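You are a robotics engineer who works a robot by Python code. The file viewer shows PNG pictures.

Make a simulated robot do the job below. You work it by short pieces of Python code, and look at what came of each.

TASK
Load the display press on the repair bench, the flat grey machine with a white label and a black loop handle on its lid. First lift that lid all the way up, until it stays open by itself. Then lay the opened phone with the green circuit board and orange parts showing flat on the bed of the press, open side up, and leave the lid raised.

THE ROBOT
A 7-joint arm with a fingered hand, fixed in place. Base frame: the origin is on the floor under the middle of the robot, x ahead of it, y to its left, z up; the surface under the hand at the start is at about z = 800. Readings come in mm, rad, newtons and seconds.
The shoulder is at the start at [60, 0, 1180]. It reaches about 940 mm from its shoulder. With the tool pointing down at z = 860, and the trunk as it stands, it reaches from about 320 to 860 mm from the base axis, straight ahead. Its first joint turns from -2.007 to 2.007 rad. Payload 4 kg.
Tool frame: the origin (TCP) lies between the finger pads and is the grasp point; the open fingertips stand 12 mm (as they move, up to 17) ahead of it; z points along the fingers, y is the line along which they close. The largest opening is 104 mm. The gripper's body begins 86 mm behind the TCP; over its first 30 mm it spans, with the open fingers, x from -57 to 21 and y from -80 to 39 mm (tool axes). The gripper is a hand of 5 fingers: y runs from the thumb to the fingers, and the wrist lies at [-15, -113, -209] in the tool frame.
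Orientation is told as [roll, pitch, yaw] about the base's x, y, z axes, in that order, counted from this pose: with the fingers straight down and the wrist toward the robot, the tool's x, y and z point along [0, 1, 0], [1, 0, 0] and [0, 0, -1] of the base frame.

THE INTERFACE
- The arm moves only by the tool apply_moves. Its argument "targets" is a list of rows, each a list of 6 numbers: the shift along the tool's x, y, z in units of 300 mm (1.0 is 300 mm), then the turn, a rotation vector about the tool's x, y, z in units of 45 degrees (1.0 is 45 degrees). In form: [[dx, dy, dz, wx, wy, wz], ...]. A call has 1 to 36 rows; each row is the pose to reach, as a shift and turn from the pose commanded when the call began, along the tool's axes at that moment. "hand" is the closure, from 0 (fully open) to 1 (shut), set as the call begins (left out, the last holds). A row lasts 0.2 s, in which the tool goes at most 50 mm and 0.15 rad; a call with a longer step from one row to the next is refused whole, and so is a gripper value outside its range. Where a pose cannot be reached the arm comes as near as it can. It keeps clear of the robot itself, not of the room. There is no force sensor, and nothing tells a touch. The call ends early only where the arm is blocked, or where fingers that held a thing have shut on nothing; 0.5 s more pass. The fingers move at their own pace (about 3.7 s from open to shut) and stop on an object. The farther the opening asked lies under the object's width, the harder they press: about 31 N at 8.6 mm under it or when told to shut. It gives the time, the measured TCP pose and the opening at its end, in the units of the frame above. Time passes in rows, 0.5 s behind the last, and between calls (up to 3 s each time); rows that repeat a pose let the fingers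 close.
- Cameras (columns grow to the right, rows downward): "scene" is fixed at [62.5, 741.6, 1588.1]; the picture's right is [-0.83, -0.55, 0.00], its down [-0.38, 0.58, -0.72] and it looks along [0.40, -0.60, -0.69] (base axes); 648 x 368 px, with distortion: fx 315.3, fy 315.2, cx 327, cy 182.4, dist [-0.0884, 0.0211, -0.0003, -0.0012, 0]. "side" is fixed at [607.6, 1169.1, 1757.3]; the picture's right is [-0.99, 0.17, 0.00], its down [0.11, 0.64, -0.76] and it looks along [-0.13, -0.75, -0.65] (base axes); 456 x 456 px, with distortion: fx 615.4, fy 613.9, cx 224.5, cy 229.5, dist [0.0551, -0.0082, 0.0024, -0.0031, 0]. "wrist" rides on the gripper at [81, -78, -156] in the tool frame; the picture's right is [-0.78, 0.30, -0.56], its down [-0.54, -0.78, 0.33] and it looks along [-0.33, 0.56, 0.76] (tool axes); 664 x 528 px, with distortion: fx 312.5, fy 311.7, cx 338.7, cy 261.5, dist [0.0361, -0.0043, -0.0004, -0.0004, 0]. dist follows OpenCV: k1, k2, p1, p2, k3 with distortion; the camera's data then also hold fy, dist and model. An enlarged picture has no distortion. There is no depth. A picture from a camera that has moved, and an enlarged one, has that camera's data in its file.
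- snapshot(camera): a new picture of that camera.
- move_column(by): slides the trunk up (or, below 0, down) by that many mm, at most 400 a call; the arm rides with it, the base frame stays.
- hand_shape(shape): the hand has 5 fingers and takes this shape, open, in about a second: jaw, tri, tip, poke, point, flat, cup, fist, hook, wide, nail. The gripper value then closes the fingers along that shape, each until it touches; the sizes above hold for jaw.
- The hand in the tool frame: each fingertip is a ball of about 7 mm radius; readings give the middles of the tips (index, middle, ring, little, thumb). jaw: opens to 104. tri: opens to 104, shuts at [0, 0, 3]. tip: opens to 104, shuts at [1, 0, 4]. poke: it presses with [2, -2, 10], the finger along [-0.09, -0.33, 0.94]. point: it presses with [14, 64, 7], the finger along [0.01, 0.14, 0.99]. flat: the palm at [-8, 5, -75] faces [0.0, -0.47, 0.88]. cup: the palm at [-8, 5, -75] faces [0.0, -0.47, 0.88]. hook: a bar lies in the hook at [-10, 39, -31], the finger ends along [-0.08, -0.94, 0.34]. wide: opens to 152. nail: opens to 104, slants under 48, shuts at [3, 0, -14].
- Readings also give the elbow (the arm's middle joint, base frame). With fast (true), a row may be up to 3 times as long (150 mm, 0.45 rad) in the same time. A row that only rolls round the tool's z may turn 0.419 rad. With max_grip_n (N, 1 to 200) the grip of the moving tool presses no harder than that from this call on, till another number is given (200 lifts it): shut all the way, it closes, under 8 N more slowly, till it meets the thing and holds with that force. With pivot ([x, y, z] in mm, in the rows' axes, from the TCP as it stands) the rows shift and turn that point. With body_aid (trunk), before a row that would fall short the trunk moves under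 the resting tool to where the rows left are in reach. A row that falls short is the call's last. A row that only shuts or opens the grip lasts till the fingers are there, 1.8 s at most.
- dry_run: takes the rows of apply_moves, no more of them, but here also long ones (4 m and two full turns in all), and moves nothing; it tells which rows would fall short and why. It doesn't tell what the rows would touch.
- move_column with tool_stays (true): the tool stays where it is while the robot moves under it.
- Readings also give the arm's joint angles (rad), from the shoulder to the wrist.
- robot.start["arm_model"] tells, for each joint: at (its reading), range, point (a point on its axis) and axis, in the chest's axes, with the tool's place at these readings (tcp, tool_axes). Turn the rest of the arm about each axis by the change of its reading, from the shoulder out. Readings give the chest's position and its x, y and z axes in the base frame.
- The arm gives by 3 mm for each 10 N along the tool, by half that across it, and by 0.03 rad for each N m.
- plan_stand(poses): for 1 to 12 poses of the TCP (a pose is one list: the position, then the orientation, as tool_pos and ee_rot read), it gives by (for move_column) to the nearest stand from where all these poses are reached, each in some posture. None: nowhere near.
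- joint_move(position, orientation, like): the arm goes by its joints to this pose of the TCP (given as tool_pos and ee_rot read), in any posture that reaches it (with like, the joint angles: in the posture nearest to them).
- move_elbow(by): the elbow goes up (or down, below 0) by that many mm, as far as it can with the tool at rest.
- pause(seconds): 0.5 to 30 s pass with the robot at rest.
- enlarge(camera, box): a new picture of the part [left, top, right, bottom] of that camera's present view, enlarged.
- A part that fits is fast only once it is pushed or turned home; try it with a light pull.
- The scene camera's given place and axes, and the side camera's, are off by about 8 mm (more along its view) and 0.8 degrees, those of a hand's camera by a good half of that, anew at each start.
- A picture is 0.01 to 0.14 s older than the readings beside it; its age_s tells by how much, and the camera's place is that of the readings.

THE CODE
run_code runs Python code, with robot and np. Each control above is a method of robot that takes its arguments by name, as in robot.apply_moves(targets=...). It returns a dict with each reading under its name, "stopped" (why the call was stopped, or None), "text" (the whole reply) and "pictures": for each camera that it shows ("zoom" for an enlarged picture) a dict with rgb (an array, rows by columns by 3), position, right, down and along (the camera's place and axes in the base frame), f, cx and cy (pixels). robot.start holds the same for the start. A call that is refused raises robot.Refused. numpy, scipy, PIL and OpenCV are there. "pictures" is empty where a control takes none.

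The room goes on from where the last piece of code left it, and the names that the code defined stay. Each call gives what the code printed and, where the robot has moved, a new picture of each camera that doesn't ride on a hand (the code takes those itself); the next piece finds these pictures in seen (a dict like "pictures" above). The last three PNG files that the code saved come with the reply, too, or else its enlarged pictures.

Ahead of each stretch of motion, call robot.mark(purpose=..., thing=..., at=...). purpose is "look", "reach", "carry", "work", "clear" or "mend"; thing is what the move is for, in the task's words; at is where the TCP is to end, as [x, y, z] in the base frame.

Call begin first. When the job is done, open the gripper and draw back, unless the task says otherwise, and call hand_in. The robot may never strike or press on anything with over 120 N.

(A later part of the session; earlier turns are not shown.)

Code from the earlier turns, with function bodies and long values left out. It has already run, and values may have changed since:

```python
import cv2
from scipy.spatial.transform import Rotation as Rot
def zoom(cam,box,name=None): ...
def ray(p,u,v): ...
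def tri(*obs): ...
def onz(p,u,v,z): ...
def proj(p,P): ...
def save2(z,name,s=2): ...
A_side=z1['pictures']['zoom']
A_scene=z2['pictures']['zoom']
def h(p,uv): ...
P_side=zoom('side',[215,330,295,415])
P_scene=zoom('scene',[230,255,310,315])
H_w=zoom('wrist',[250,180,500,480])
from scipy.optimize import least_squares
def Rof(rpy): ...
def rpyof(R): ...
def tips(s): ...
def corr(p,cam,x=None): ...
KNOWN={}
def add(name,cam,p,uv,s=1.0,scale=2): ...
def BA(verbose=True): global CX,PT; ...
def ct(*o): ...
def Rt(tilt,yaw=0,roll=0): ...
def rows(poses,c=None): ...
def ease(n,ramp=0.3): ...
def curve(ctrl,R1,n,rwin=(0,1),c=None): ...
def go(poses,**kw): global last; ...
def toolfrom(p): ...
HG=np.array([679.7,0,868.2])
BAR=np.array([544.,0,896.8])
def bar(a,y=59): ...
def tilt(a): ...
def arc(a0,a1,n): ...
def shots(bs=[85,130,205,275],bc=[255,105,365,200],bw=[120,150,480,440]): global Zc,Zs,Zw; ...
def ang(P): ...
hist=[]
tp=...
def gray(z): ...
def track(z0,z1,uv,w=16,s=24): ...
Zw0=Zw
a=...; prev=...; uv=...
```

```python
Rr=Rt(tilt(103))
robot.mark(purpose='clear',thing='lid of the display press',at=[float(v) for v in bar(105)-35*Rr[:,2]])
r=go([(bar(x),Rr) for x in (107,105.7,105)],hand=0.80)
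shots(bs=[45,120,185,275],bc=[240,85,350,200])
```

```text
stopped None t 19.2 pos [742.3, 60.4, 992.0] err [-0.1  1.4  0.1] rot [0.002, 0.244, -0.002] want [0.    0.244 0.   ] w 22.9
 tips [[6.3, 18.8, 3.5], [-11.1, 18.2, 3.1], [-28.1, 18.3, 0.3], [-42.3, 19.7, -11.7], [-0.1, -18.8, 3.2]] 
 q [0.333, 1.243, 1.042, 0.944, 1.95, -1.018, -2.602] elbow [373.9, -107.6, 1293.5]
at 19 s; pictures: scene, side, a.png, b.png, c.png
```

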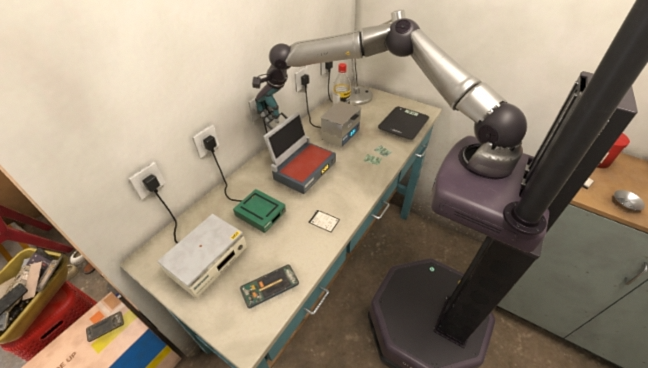

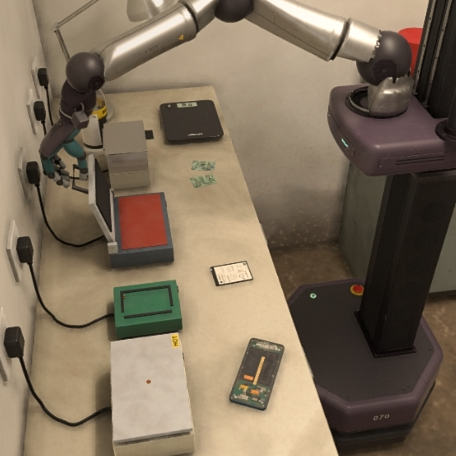

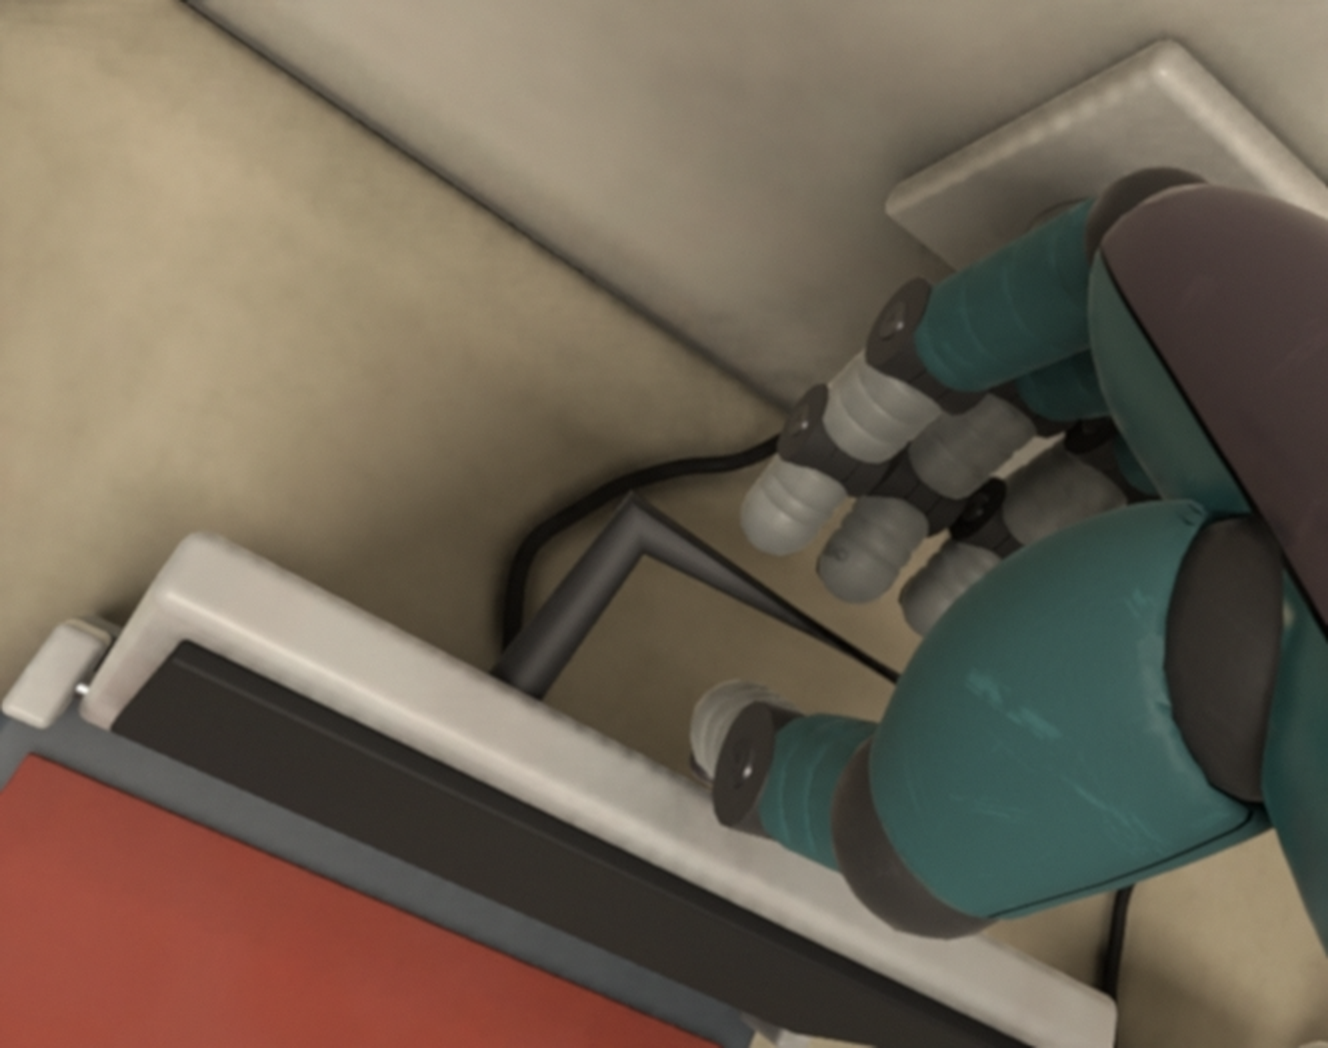

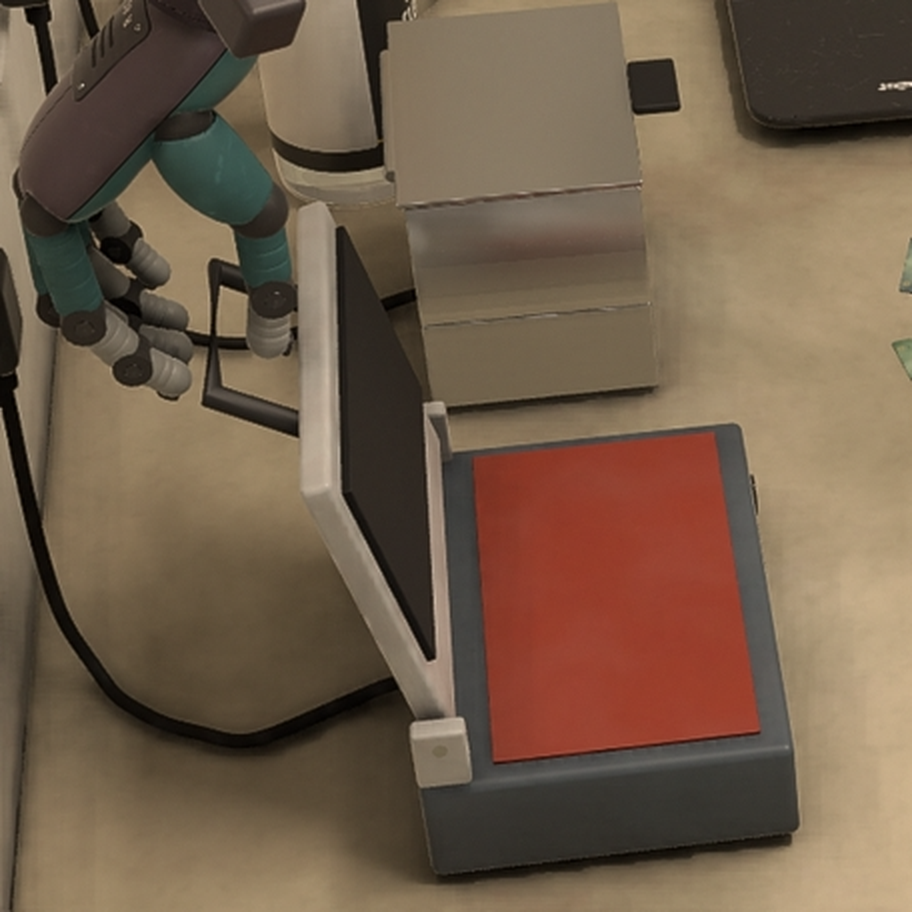

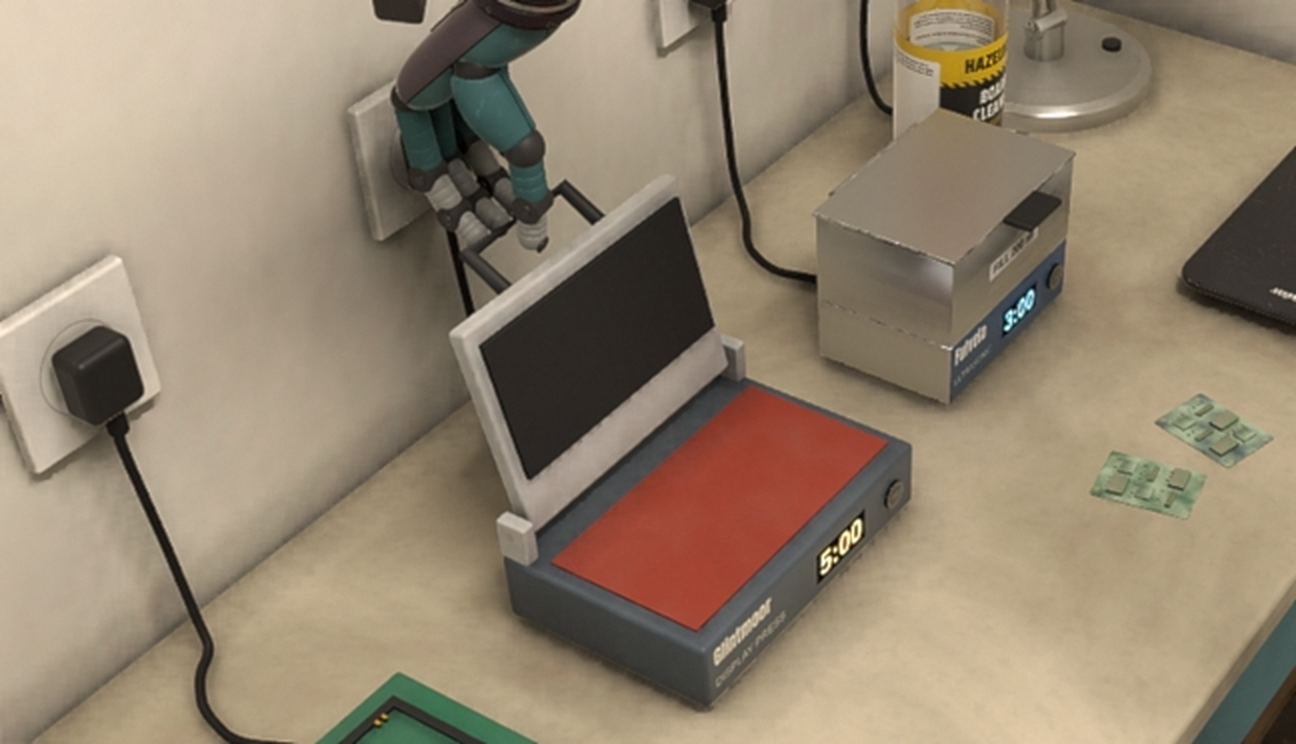

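```python
S={i:PT['s%d'%i] for i in range(1,11)}
pc=(S[1]+S[2]+S[9]+S[10])/4
ax=(S[9]+S[10]-S[1]-S[2]);ax[2]=0;ax/=np.linalg.norm(ax);wd=np.array([ax[1],-ax[0],0])
yaw=np.degrees(np.arctan2(wd[1],wd[0]));print(pc,ax,wd,yaw)
cs,cc=corr(P_side,'side'),corr(P_scene,'scene')
def loc(p,uv,z): 
    q=onz(*h(p,uv),z)-pc;return (round(q@wd,1),round(q@ax,1))
for z in (807,809):
    print(z,'side: left edge',loc(cs,(287,410),z),'top',loc(cs,(600,118),z),'right top',loc(cs,(672,500),z),'bottom top edge',loc(cs,(370,795),z))
    print(z,'scene: far edge',loc(cc,(580,246),z),'right end',loc(cc,(945,220),z),'near top edge',loc(cc,(700,488),z),'left end top',loc(cc,(336,520),z))
for z in (799,801,803):
    print(z,'bottoms: side near end',loc(cs,(370,823),z),'scene near',loc(cc,(700,508),z))
Rp=Rt(1.0,yaw)
hov=np.array([pc[0],pc[1],875.])
up=bar(105)-35*Rr[:,2]
c1={'p':up,'R':Rr}
path=[(up,Rr)]+curve([up+[0,20,45],[520,400,1030],hov+[0,0,70],hov],Rp,18,c=c1)
print(np.array([p for p,_ in path]).round(0))
path2=path+[(np.array([pc[0],pc[1],811.]),Rp),(np.array([pc[0],pc[1],900.]),Rp),(np.array([520,200,930.]),Rt(1,-10)),(np.array([606,50,900.]),Rt(1)),(np.array([608,50,862.]),Rt(1))]
print(robot.dry_run(targets=rows(path2))['text'])
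```

```text
[428.31046188 480.67455928 806.66052998] [0.4624569  0.88664176 0.        ] [ 0.88664176 -0.4624569   0.        ] -27.545760671792586
807 side: left edge (np.float64(34.6), np.float64(3.2)) top (np.float64(-0.8), np.float64(-76.2)) right top (np.float64(-33.9), np.float64(1.3)) bottom top edge (np.float64(-1.0), np.float64(73.6))
807 scene: far edge (np.float64(35.1), np.float64(2.0)) right end (np.float64(-0.4), np.float64(-74.7)) near top edge (np.float64(-33.4), np.float64(0.1)) left end top (np.float64(-1.1), np.float64(72.5))
809 side: left edge (np.float64(34.2), np.float64(4.7)) top (np.float64(-1.2), np.float64(-74.6)) right top (np.float64(-34.2), np.float64(2.7)) bottom top edge (np.float64(-1.3), np.float64(74.9))
809 scene: far edge (np.float64(33.8), np.float64(2.1)) right end (np.float64(-1.5), np.float64(-74.3)) near top edge (np.float64(-34.4), np.float64(0.2)) left end top (np.float64(-2.2), np.float64(72.5))
799 bottoms: side near end (np.float64(-1.1), np.float64(73.6)) scene near (np.float64(-33.6), np.float64(1.2))
801 bottoms: side near end (np.float64(-1.4), np.float64(74.9)) scene near (np.float64(-34.7), np.float64(1.3))
803 bottoms: side near end (np.float64(-1.7), np.float64(76.2)) scene near (np.float64(-35.7), np.float64(1.5))
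[[ 751.   59. 1026.]
 [ 749.   64. 1031.]
 [ 743.   76. 1037.]
 [ 731.   95. 1041.]
 [ 714.  121. 1043.]
 [ 692.  152. 1042.]
 [ 666.  189. 1039.]
 [ 639.  225. 1033.]
 [ 612.  261. 1026.]
 [ 585.  296. 1017.]
 [ 557.  331. 1006.]
 [ 530.  365.  993.]
 [ 503.  398.  978.]
 [ 477.  429.  958.]
 [ 455.  453.  937.]
 [ 440.  469.  916.]
 [ 432.  478.  897.]
 [ 429.  480.  882.]
 [ 428.  481.  875.]]
every row is in reach
fingertips at the last pose, as now bent (base frame): [[625.0, 56.0, 860.0], [625.0, 39.0, 860.0], [625.0, 22.0, 863.0], [627.0, 8.0, 875.0], [588.0, 50.0, 859.0]]
at 19 s; pictures: scene, side
```

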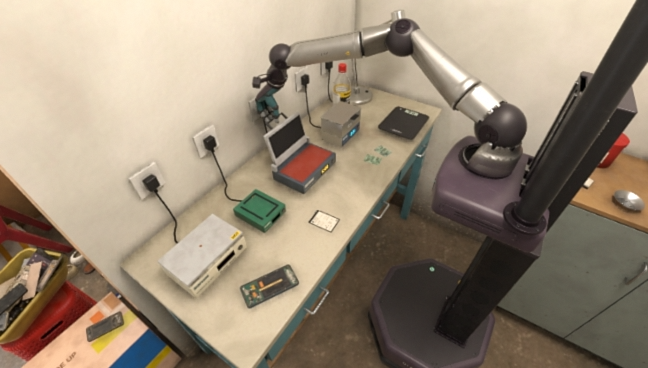

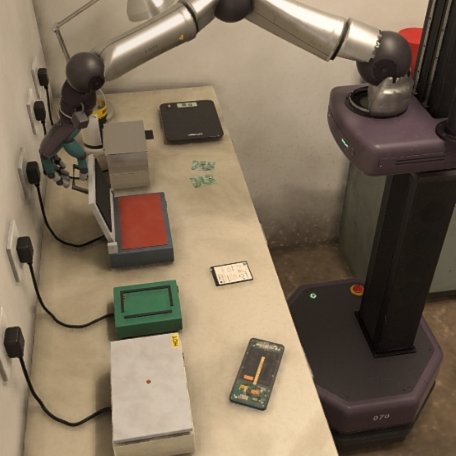

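```python
r=go([(bar(105)-d*Rr[:,2],Rr) for d in (7,20,35)])
robot.mark(purpose='reach',thing='opened phone with the green circuit board and orange parts',at=[float(pc[0]),float(pc[1]),811.])
r=go(curve([up+[-5,20,45],[520,400,1030],hov+[0,0,70],hov],Rp,18),hand=0.0)
if not r['stopped']:
    r=robot.hand_shape(shape='tri');S2=r;print(r['text'])
    shots(bs=[195,290,315,420],bc=[215,225,325,315],bw=[150,170,510,500])
```

```text
stopped None t 20.3 pos [751.9, 60.0, 1024.9] err [ 1.   1.  -0.9] rot [0.002, 0.246, -0.002] want [0.    0.244 0.   ] w 22.9
 tips [[6.3, 18.8, 3.5], [-11.1, 18.2, 3.1], [-28.1, 18.3, 0.3], [-42.3, 19.7, -11.7], [-0.1, -18.8, 3.2]] 
 q [0.312, 1.22, 1.073, 0.869, 1.976, -1.087, -2.655] elbow [373.7, -101.1, 1300.4]
stopped None t 24.9 pos [426.6, 480.9, 873.5] err [-1.7  0.2 -1.5] rot [-0.003, -0.016, -0.479] want [ 0.    -0.017 -0.481] w 98.4
 tips [[5.1, 58.9, 3.0], [-10.9, 58.8, 3.8], [-28.1, 59.2, -0.4], [-42.5, 56.2, -18.2], [0.1, -58.8, 2.6]] 
 q [-0.723, 1.309, 0.761, 1.155, 1.644, -1.386, -0.871] elbow [312.0, 223.8, 1270.4]
time_s: 25.8
tool_pos: [426.5, 480.8, 873.6]
ee_rot: [-0.003, -0.016, -0.479]
gripper_width: 96.6
shape: tri
fingertips: [[8.8, 58.7, 2.6], [-9.3, 59.1, 4.5], [-25.4, -7.8, -50.5], [-36.8, -8.6, -56.9], [0.1, -58.8, 2.6]]
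joint angles: [-0.723, 1.309, 0.761, 1.155, 1.644, -1.386, -0.871]
elbow: [312.0, 223.8, 1270.4]
trunk travel left (down, up): [-760.0, 230.0]
chest position: [0.8, 2.7, 1180.3]
chest axes: [[1.0, 0.0, -0.0014], [0.0, 1.0, -0.0024], [0.0014, 0.0024, 1.0]]
at 27 s; pictures: scene, side, a.png, b.png, c.png
```

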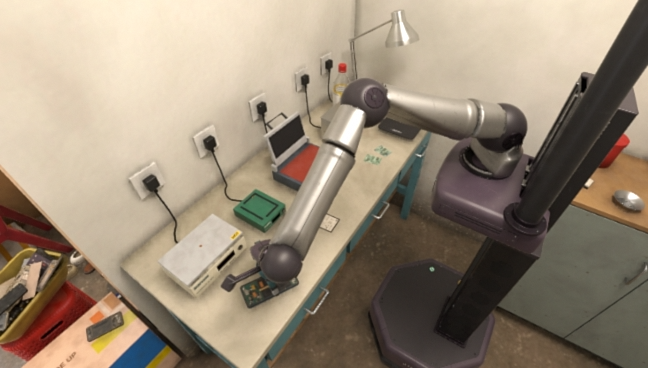

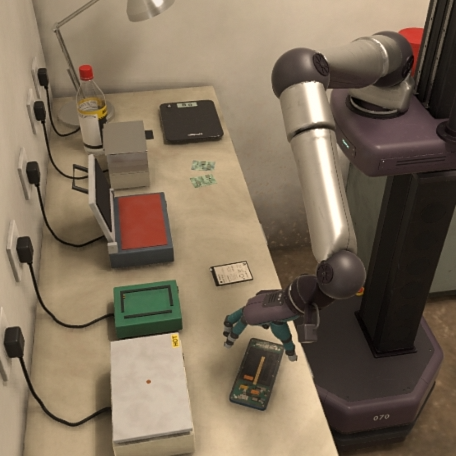

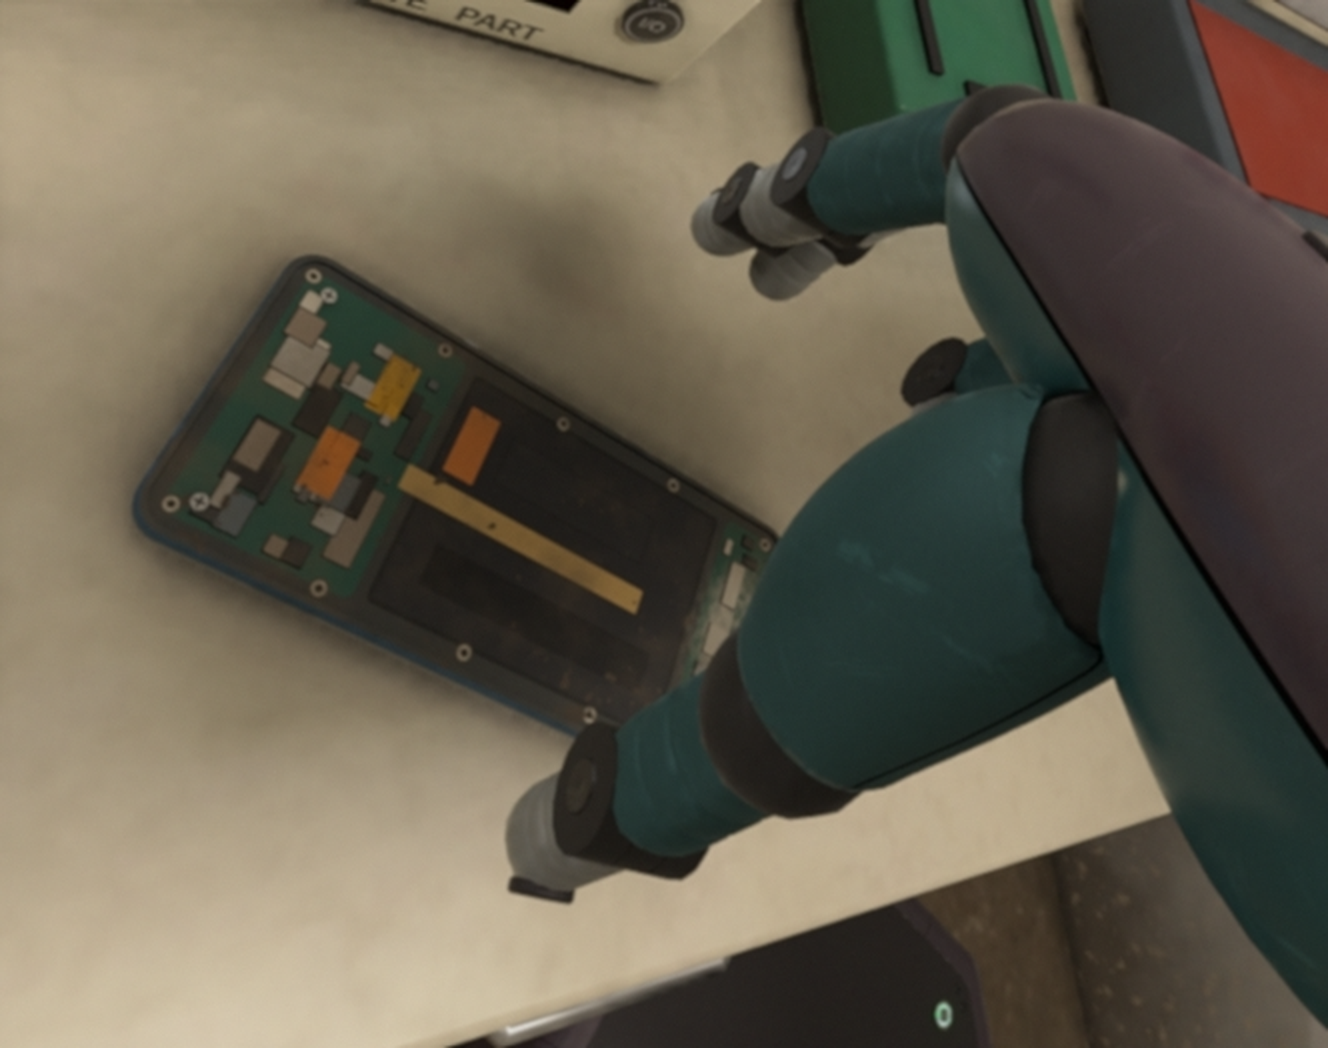

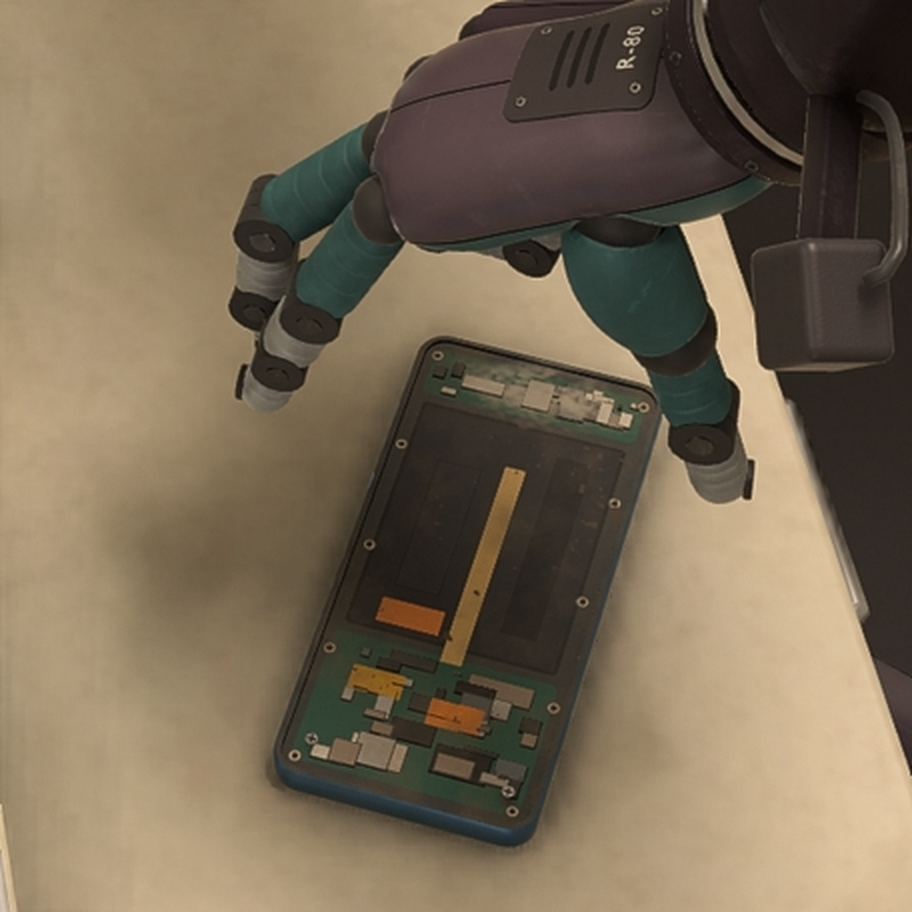

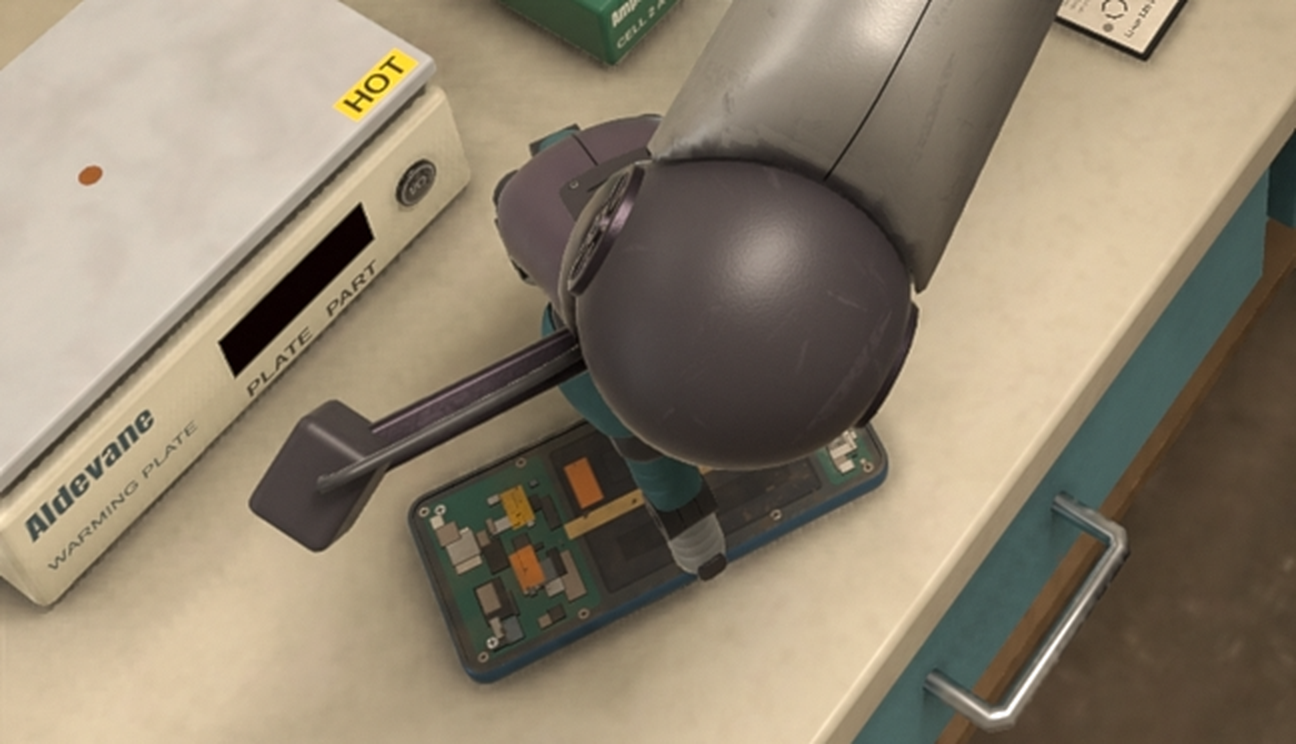

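```python
for n,uv in dict(s9=(313,275),x1=(329,296),s7=(445,350),s5=(563,424),s3=(673,486),s1=(765,545),s10=(170,504),x2=(199,502),s8=(319,588),s6=(464,653),s4=(590,715)).items():
    add(n,'wrist',Zw,uv,0.8)
T=tips(S2);KNOWN['th2']=T[4];KNOWN['ix2']=T[0];KNOWN['mi2']=T[1]
add('th2','side',Zs,(717,476),1.5);add('ix2','side',Zs,(267,388),1.5);add('th2','scene',Zc,(699,549),1.5)
add('th2','wrist',Zw,(560,836),4);add('ix2','wrist',Zw,(721,226),3);add('mi2','wrist',Zw,(779,271),3)
BA(False)
S={i:PT['s%d'%i] for i in range(1,11)}
pc=(S[1]+S[2]+S[9]+S[10])/4
ax=(S[9]+S[10]-S[1]-S[2]);ax[2]=0;ax/=np.linalg.norm(ax);wd=np.array([ax[1],-ax[0],0])
yaw=np.degrees(np.arctan2(wd[1],wd[0]));print(pc,yaw)
for n in ('pin+','bed_f+','bed_w+','bed_f-','th2','ix2'):print(n,PT[n].round(1),KNOWN.get(n))
print('pcb corner',ct(('scene',A_scene,(1226,274)),('side',A_side,(863,28)),('wrist',H_w,(62,699))))
print(toolfrom(Zw)[0])
Q=zoom('side',[225,385,275,415]);save2(Q,'a')
Q2=zoom('scene',[238,285,272,311]);save2(Q2,'b')
```

```text
cost 24.431223150323774 163
[[-0.27 -0.1   0.44 -0.15 -0.43  0.1 ]
 [-0.71 -1.6   0.35 -0.41 -0.12  0.85]
 [ 0.22  0.22  1.85 -0.44  0.89  0.68]]
[429.90105762 479.54656353 806.94405212] -27.65018875286126
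pin+ [680.  153.4 867.8] None
bed_f+ [562.1 144.2 851.3] None
bed_w+ [661.9 144.2 851.3] None
bed_f- [562.5 -45.  851.3] None
th2 [374.7 507.  870.4] [374.40366595 507.95962653 870.05928467]
ix2 [482.5 461.1 872.2] [482.67654176 461.53239634 871.91310784]
pcb corner (array([ 473.9, -166.2,  801. ]), [0.1, 0.4, 0.4])
[426.87357915 479.82472799 875.00022846]
at 29 s; pictures: a.png, b.png
```

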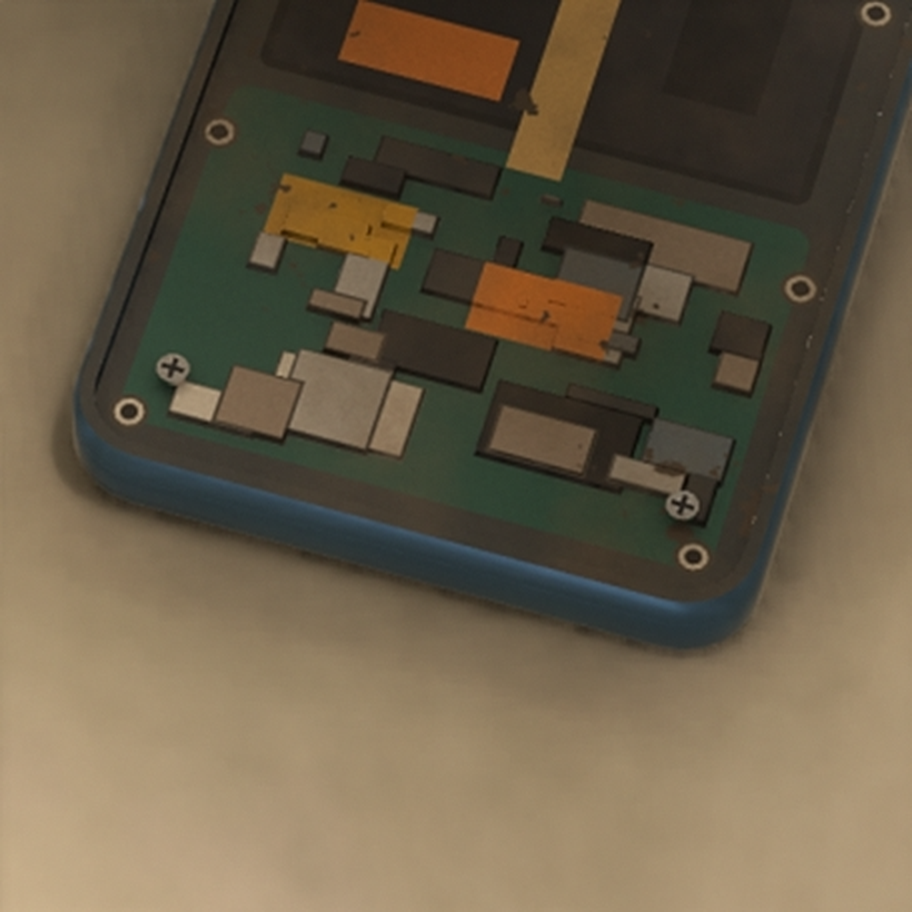

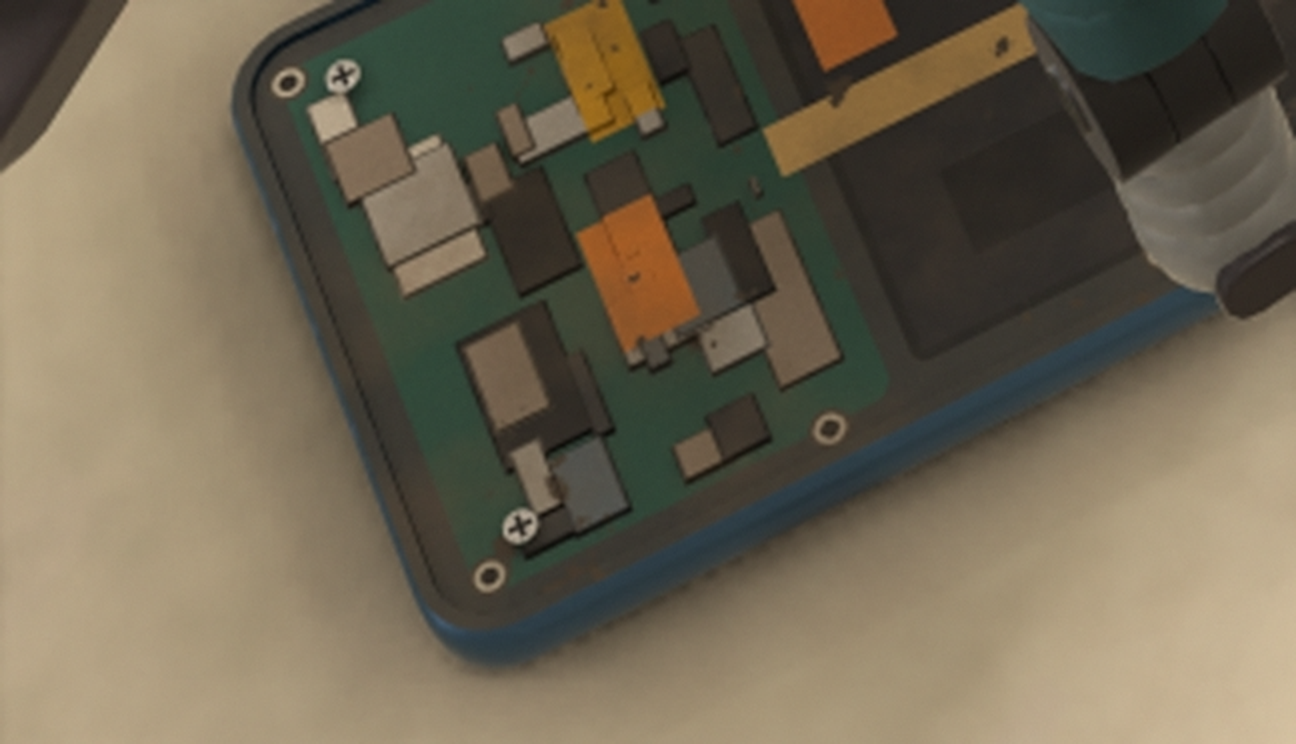

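```python
Rp=Rt(0.3,yaw);gp=np.array([pc[0]+0.5,pc[1],811.5])
r=go(curve([gp],Rp,8),hand=0.2);S3=r
print(tips(r).round(1))
shots(bs=[215,335,300,415],bc=[235,260,305,312],bw=[200,190,440,440])
print(toolfrom(Zw)[0])
```

```text
stopped None t 33.0 pos [430.6, 479.3, 810.7] err [ 0.2 -0.2 -0.8] rot [-0.001, -0.005, -0.479] want [-0.    -0.005 -0.483] w 83.4
 tips [[8.5, 48.9, 3.6], [-9.7, 48.5, 3.9], [-25.3, -6.5, -56.2], [-36.0, -8.8, -62.1], [0.6, -49.7, 3.1]] 
 q [-0.747, 1.433, 0.723, 1.08, 1.597, -1.318, -0.841] elbow [315.8, 235.9, 1227.2]
[[477.9 464.3 807.3]
 [469.2 448.3 807.1]
 [412.9 460.  866.9]
 [406.  451.6 872.8]
 [386.8 502.7 807.4]]
[427.96900736 480.10292171 811.64570417]
at 33 s; pictures: scene, side, a.png, b.png, c.png
```

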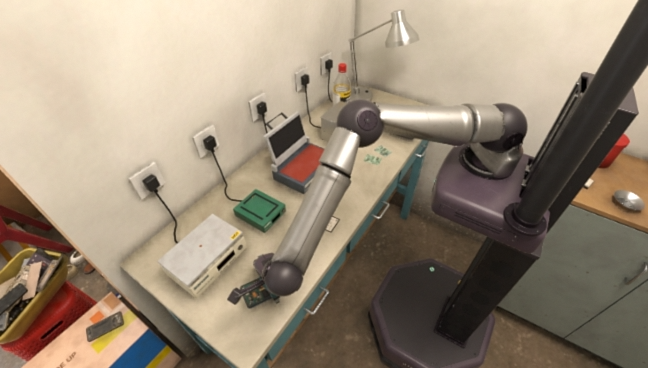

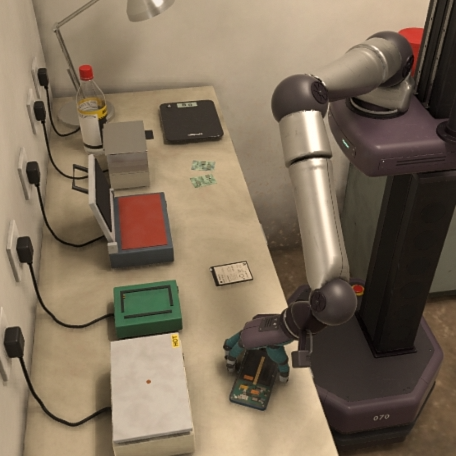

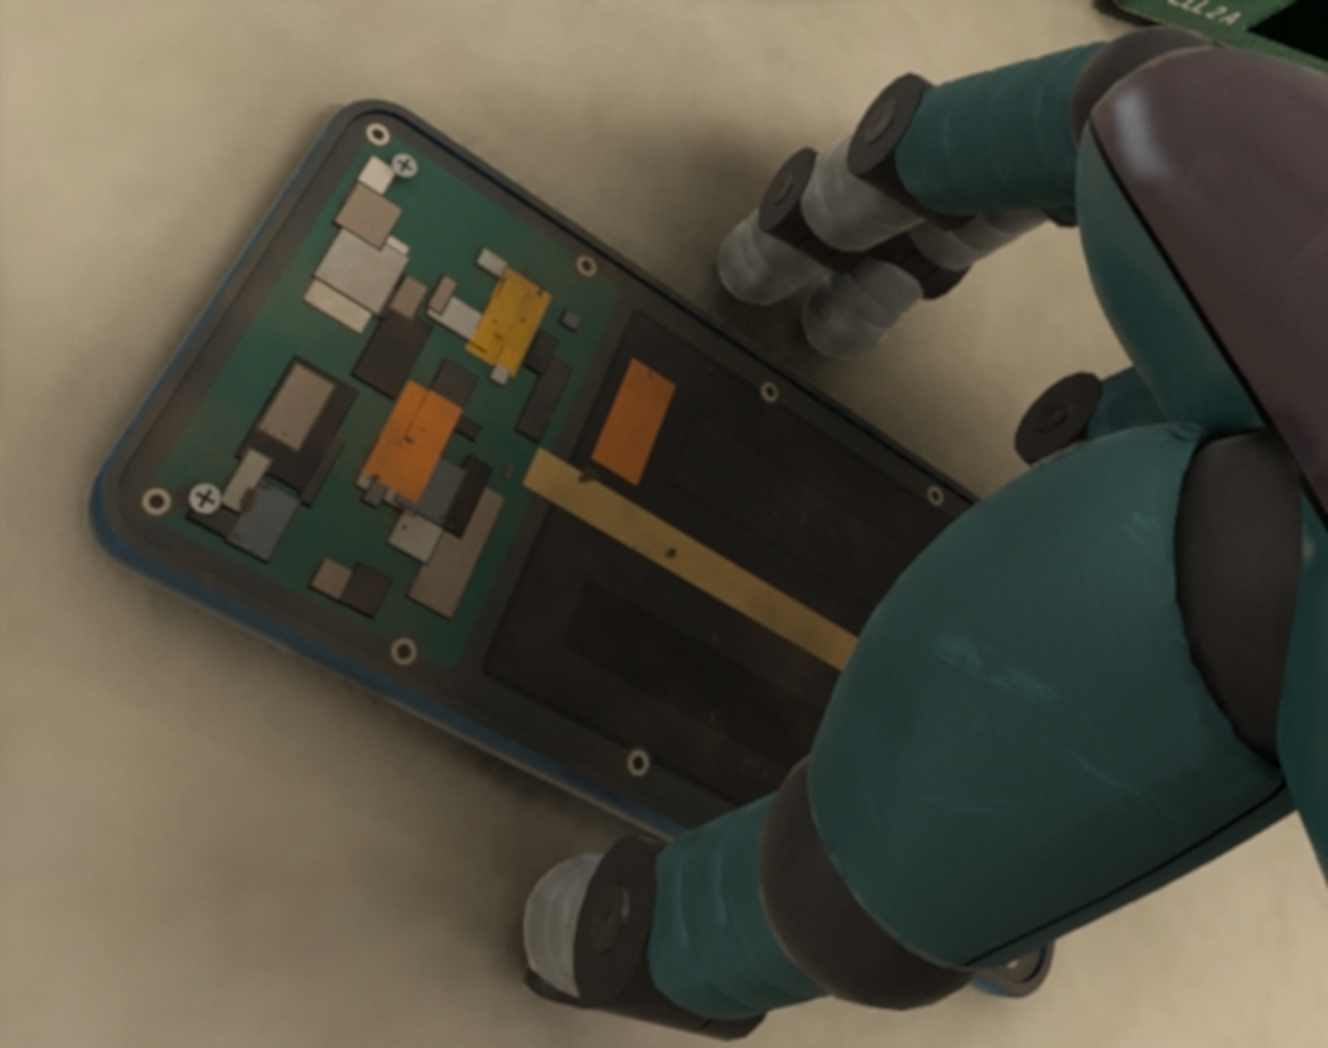

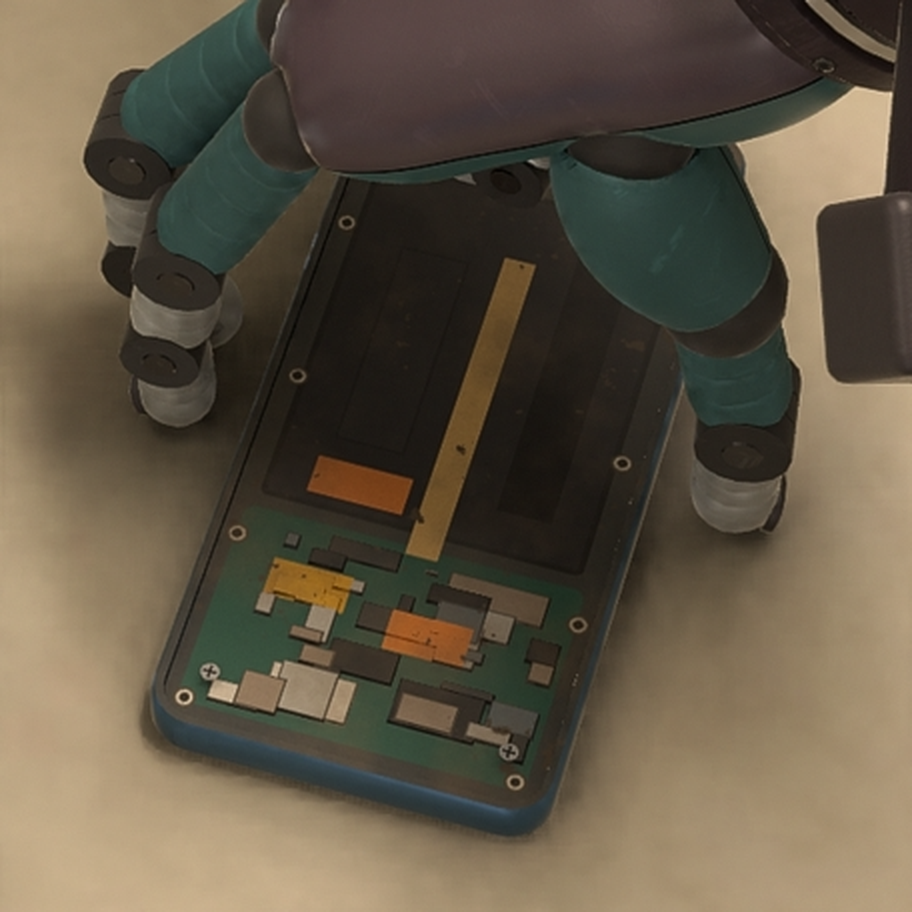

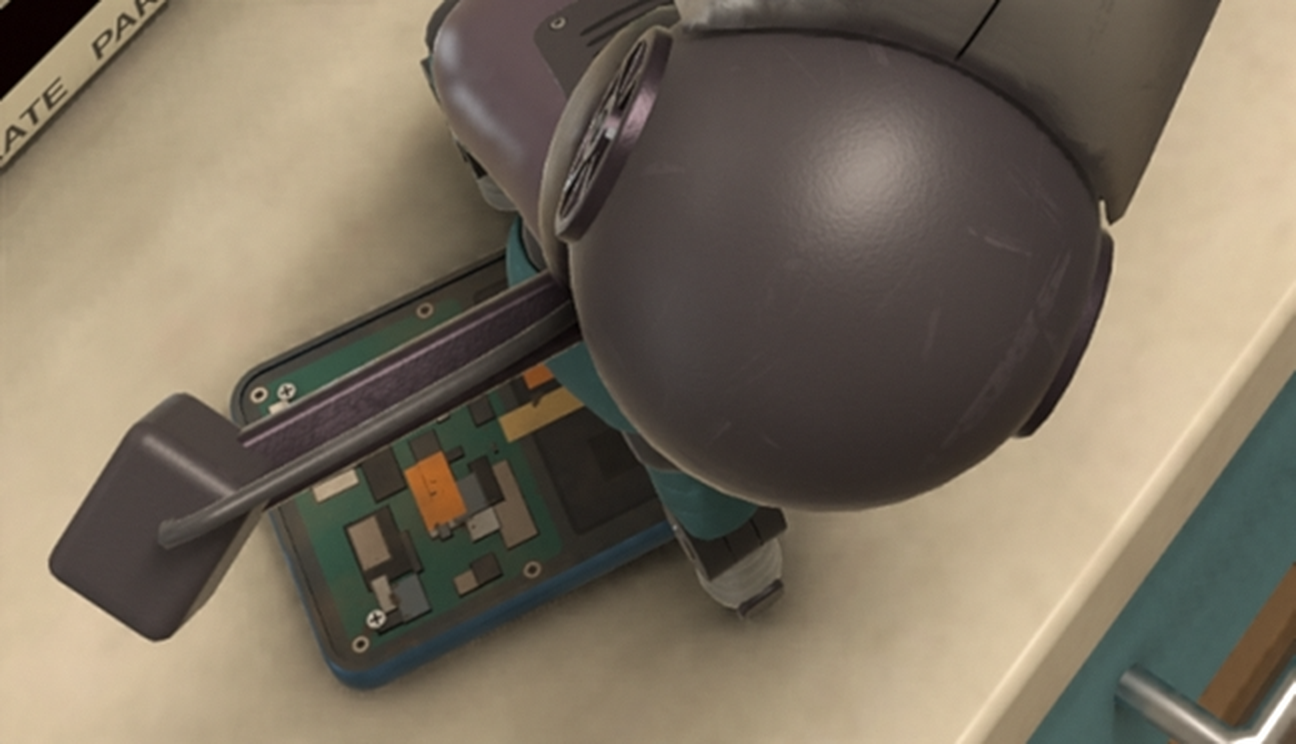

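```python
def pnp(p,obs,pts):
    p0=corr(p,'wrist');M=np.array([p0['right'],p0['down'],p0['along']]).T
    def mk(x):
        q=dict(p0);q['position']=p0['position']+x[:3];q['right'],q['down'],q['along']=(M@Rot.from_rotvec(x[3:]).as_matrix()).T;return q
    s=least_squares(lambda x:np.concatenate([proj(mk(x),pts[n])-(np.array(uv)-.5)/2 for n,uv in obs.items()]),np.zeros(6),x_scale=[1,1,1,.005,.005,.005])
    print('pnp',s.x.round(3),np.abs(s.fun).max().round(2));return mk(s.x)
o3=dict(s9=(377,133),x1=(404,165),s7=(586,265),s5=(769,392),s3=(935,496),s10=(156,501),x2=(205,498),s8=(403,651),s6=(638,762))
Zw3=Zw;q=pnp(Zw,o3,PT);cs=corr(Zs,'side');cc=corr(Zc,'scene')
print('index',tri(h(q,(760,262)),h(cs,(177,389))))
print('middle',tri(h(q,(843,317)),h(cs,(203,306))))
print('thumb',tri(h(q,(590,925)),h(cs,(736,488)),h(cc,(745,571))))
```

```text
pnp [ 2.216e+00  3.810e-01 -2.240e-01  0.000e+00  5.000e-03 -1.000e-03] 0.39
index (array([476.8, 464.9, 807.5]), [0.2, 0.2])
middle (array([469.2, 448.9, 807.9]), [0.3, 0.3])
thumb (array([385.4, 501.7, 806.3]), [0.6, 0.3, 0.9])
at 33 s; pictures: none, as the robot has not moved
```

```python
gp=gp+[0,0,-1.0]
r=go([(gp,Rp)]*4,hand=1.0,max_grip_n=15);S4=r
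print(tips(r).round(1))
shots(bs=[215,335,300,415],bc=[235,260,305,312],bw=[200,190,440,440])
print(toolfrom(Zw)[0])
```

```text
stopped None t 34.9 pos [430.1, 479.4, 810.7] err [-0.3 -0.1  0.2] rot [-0.001, -0.004, -0.479] want [-0.    -0.005 -0.483] w 64.0
 tips [[7.3, 37.8, 4.2], [-7.9, 37.6, 3.0], [-25.4, -6.9, -62.8], [-36.3, -8.2, -67.5], [0.1, -41.3, 2.4]] 
 q [-0.745, 1.433, 0.724, 1.08, 1.599, -1.314, -0.843] elbow [315.8, 235.9, 1227.2]
[[467.  468.4 806.6]
 [459.8 455.1 807.9]
 [412.1 460.2 873.5]
 [405.9 451.1 878.2]
 [393.5 498.5 808.1]]
[428.92711682 479.30263669 811.48242531]
at 35 s; pictures: scene, side, a.png, b.png, c.png
```

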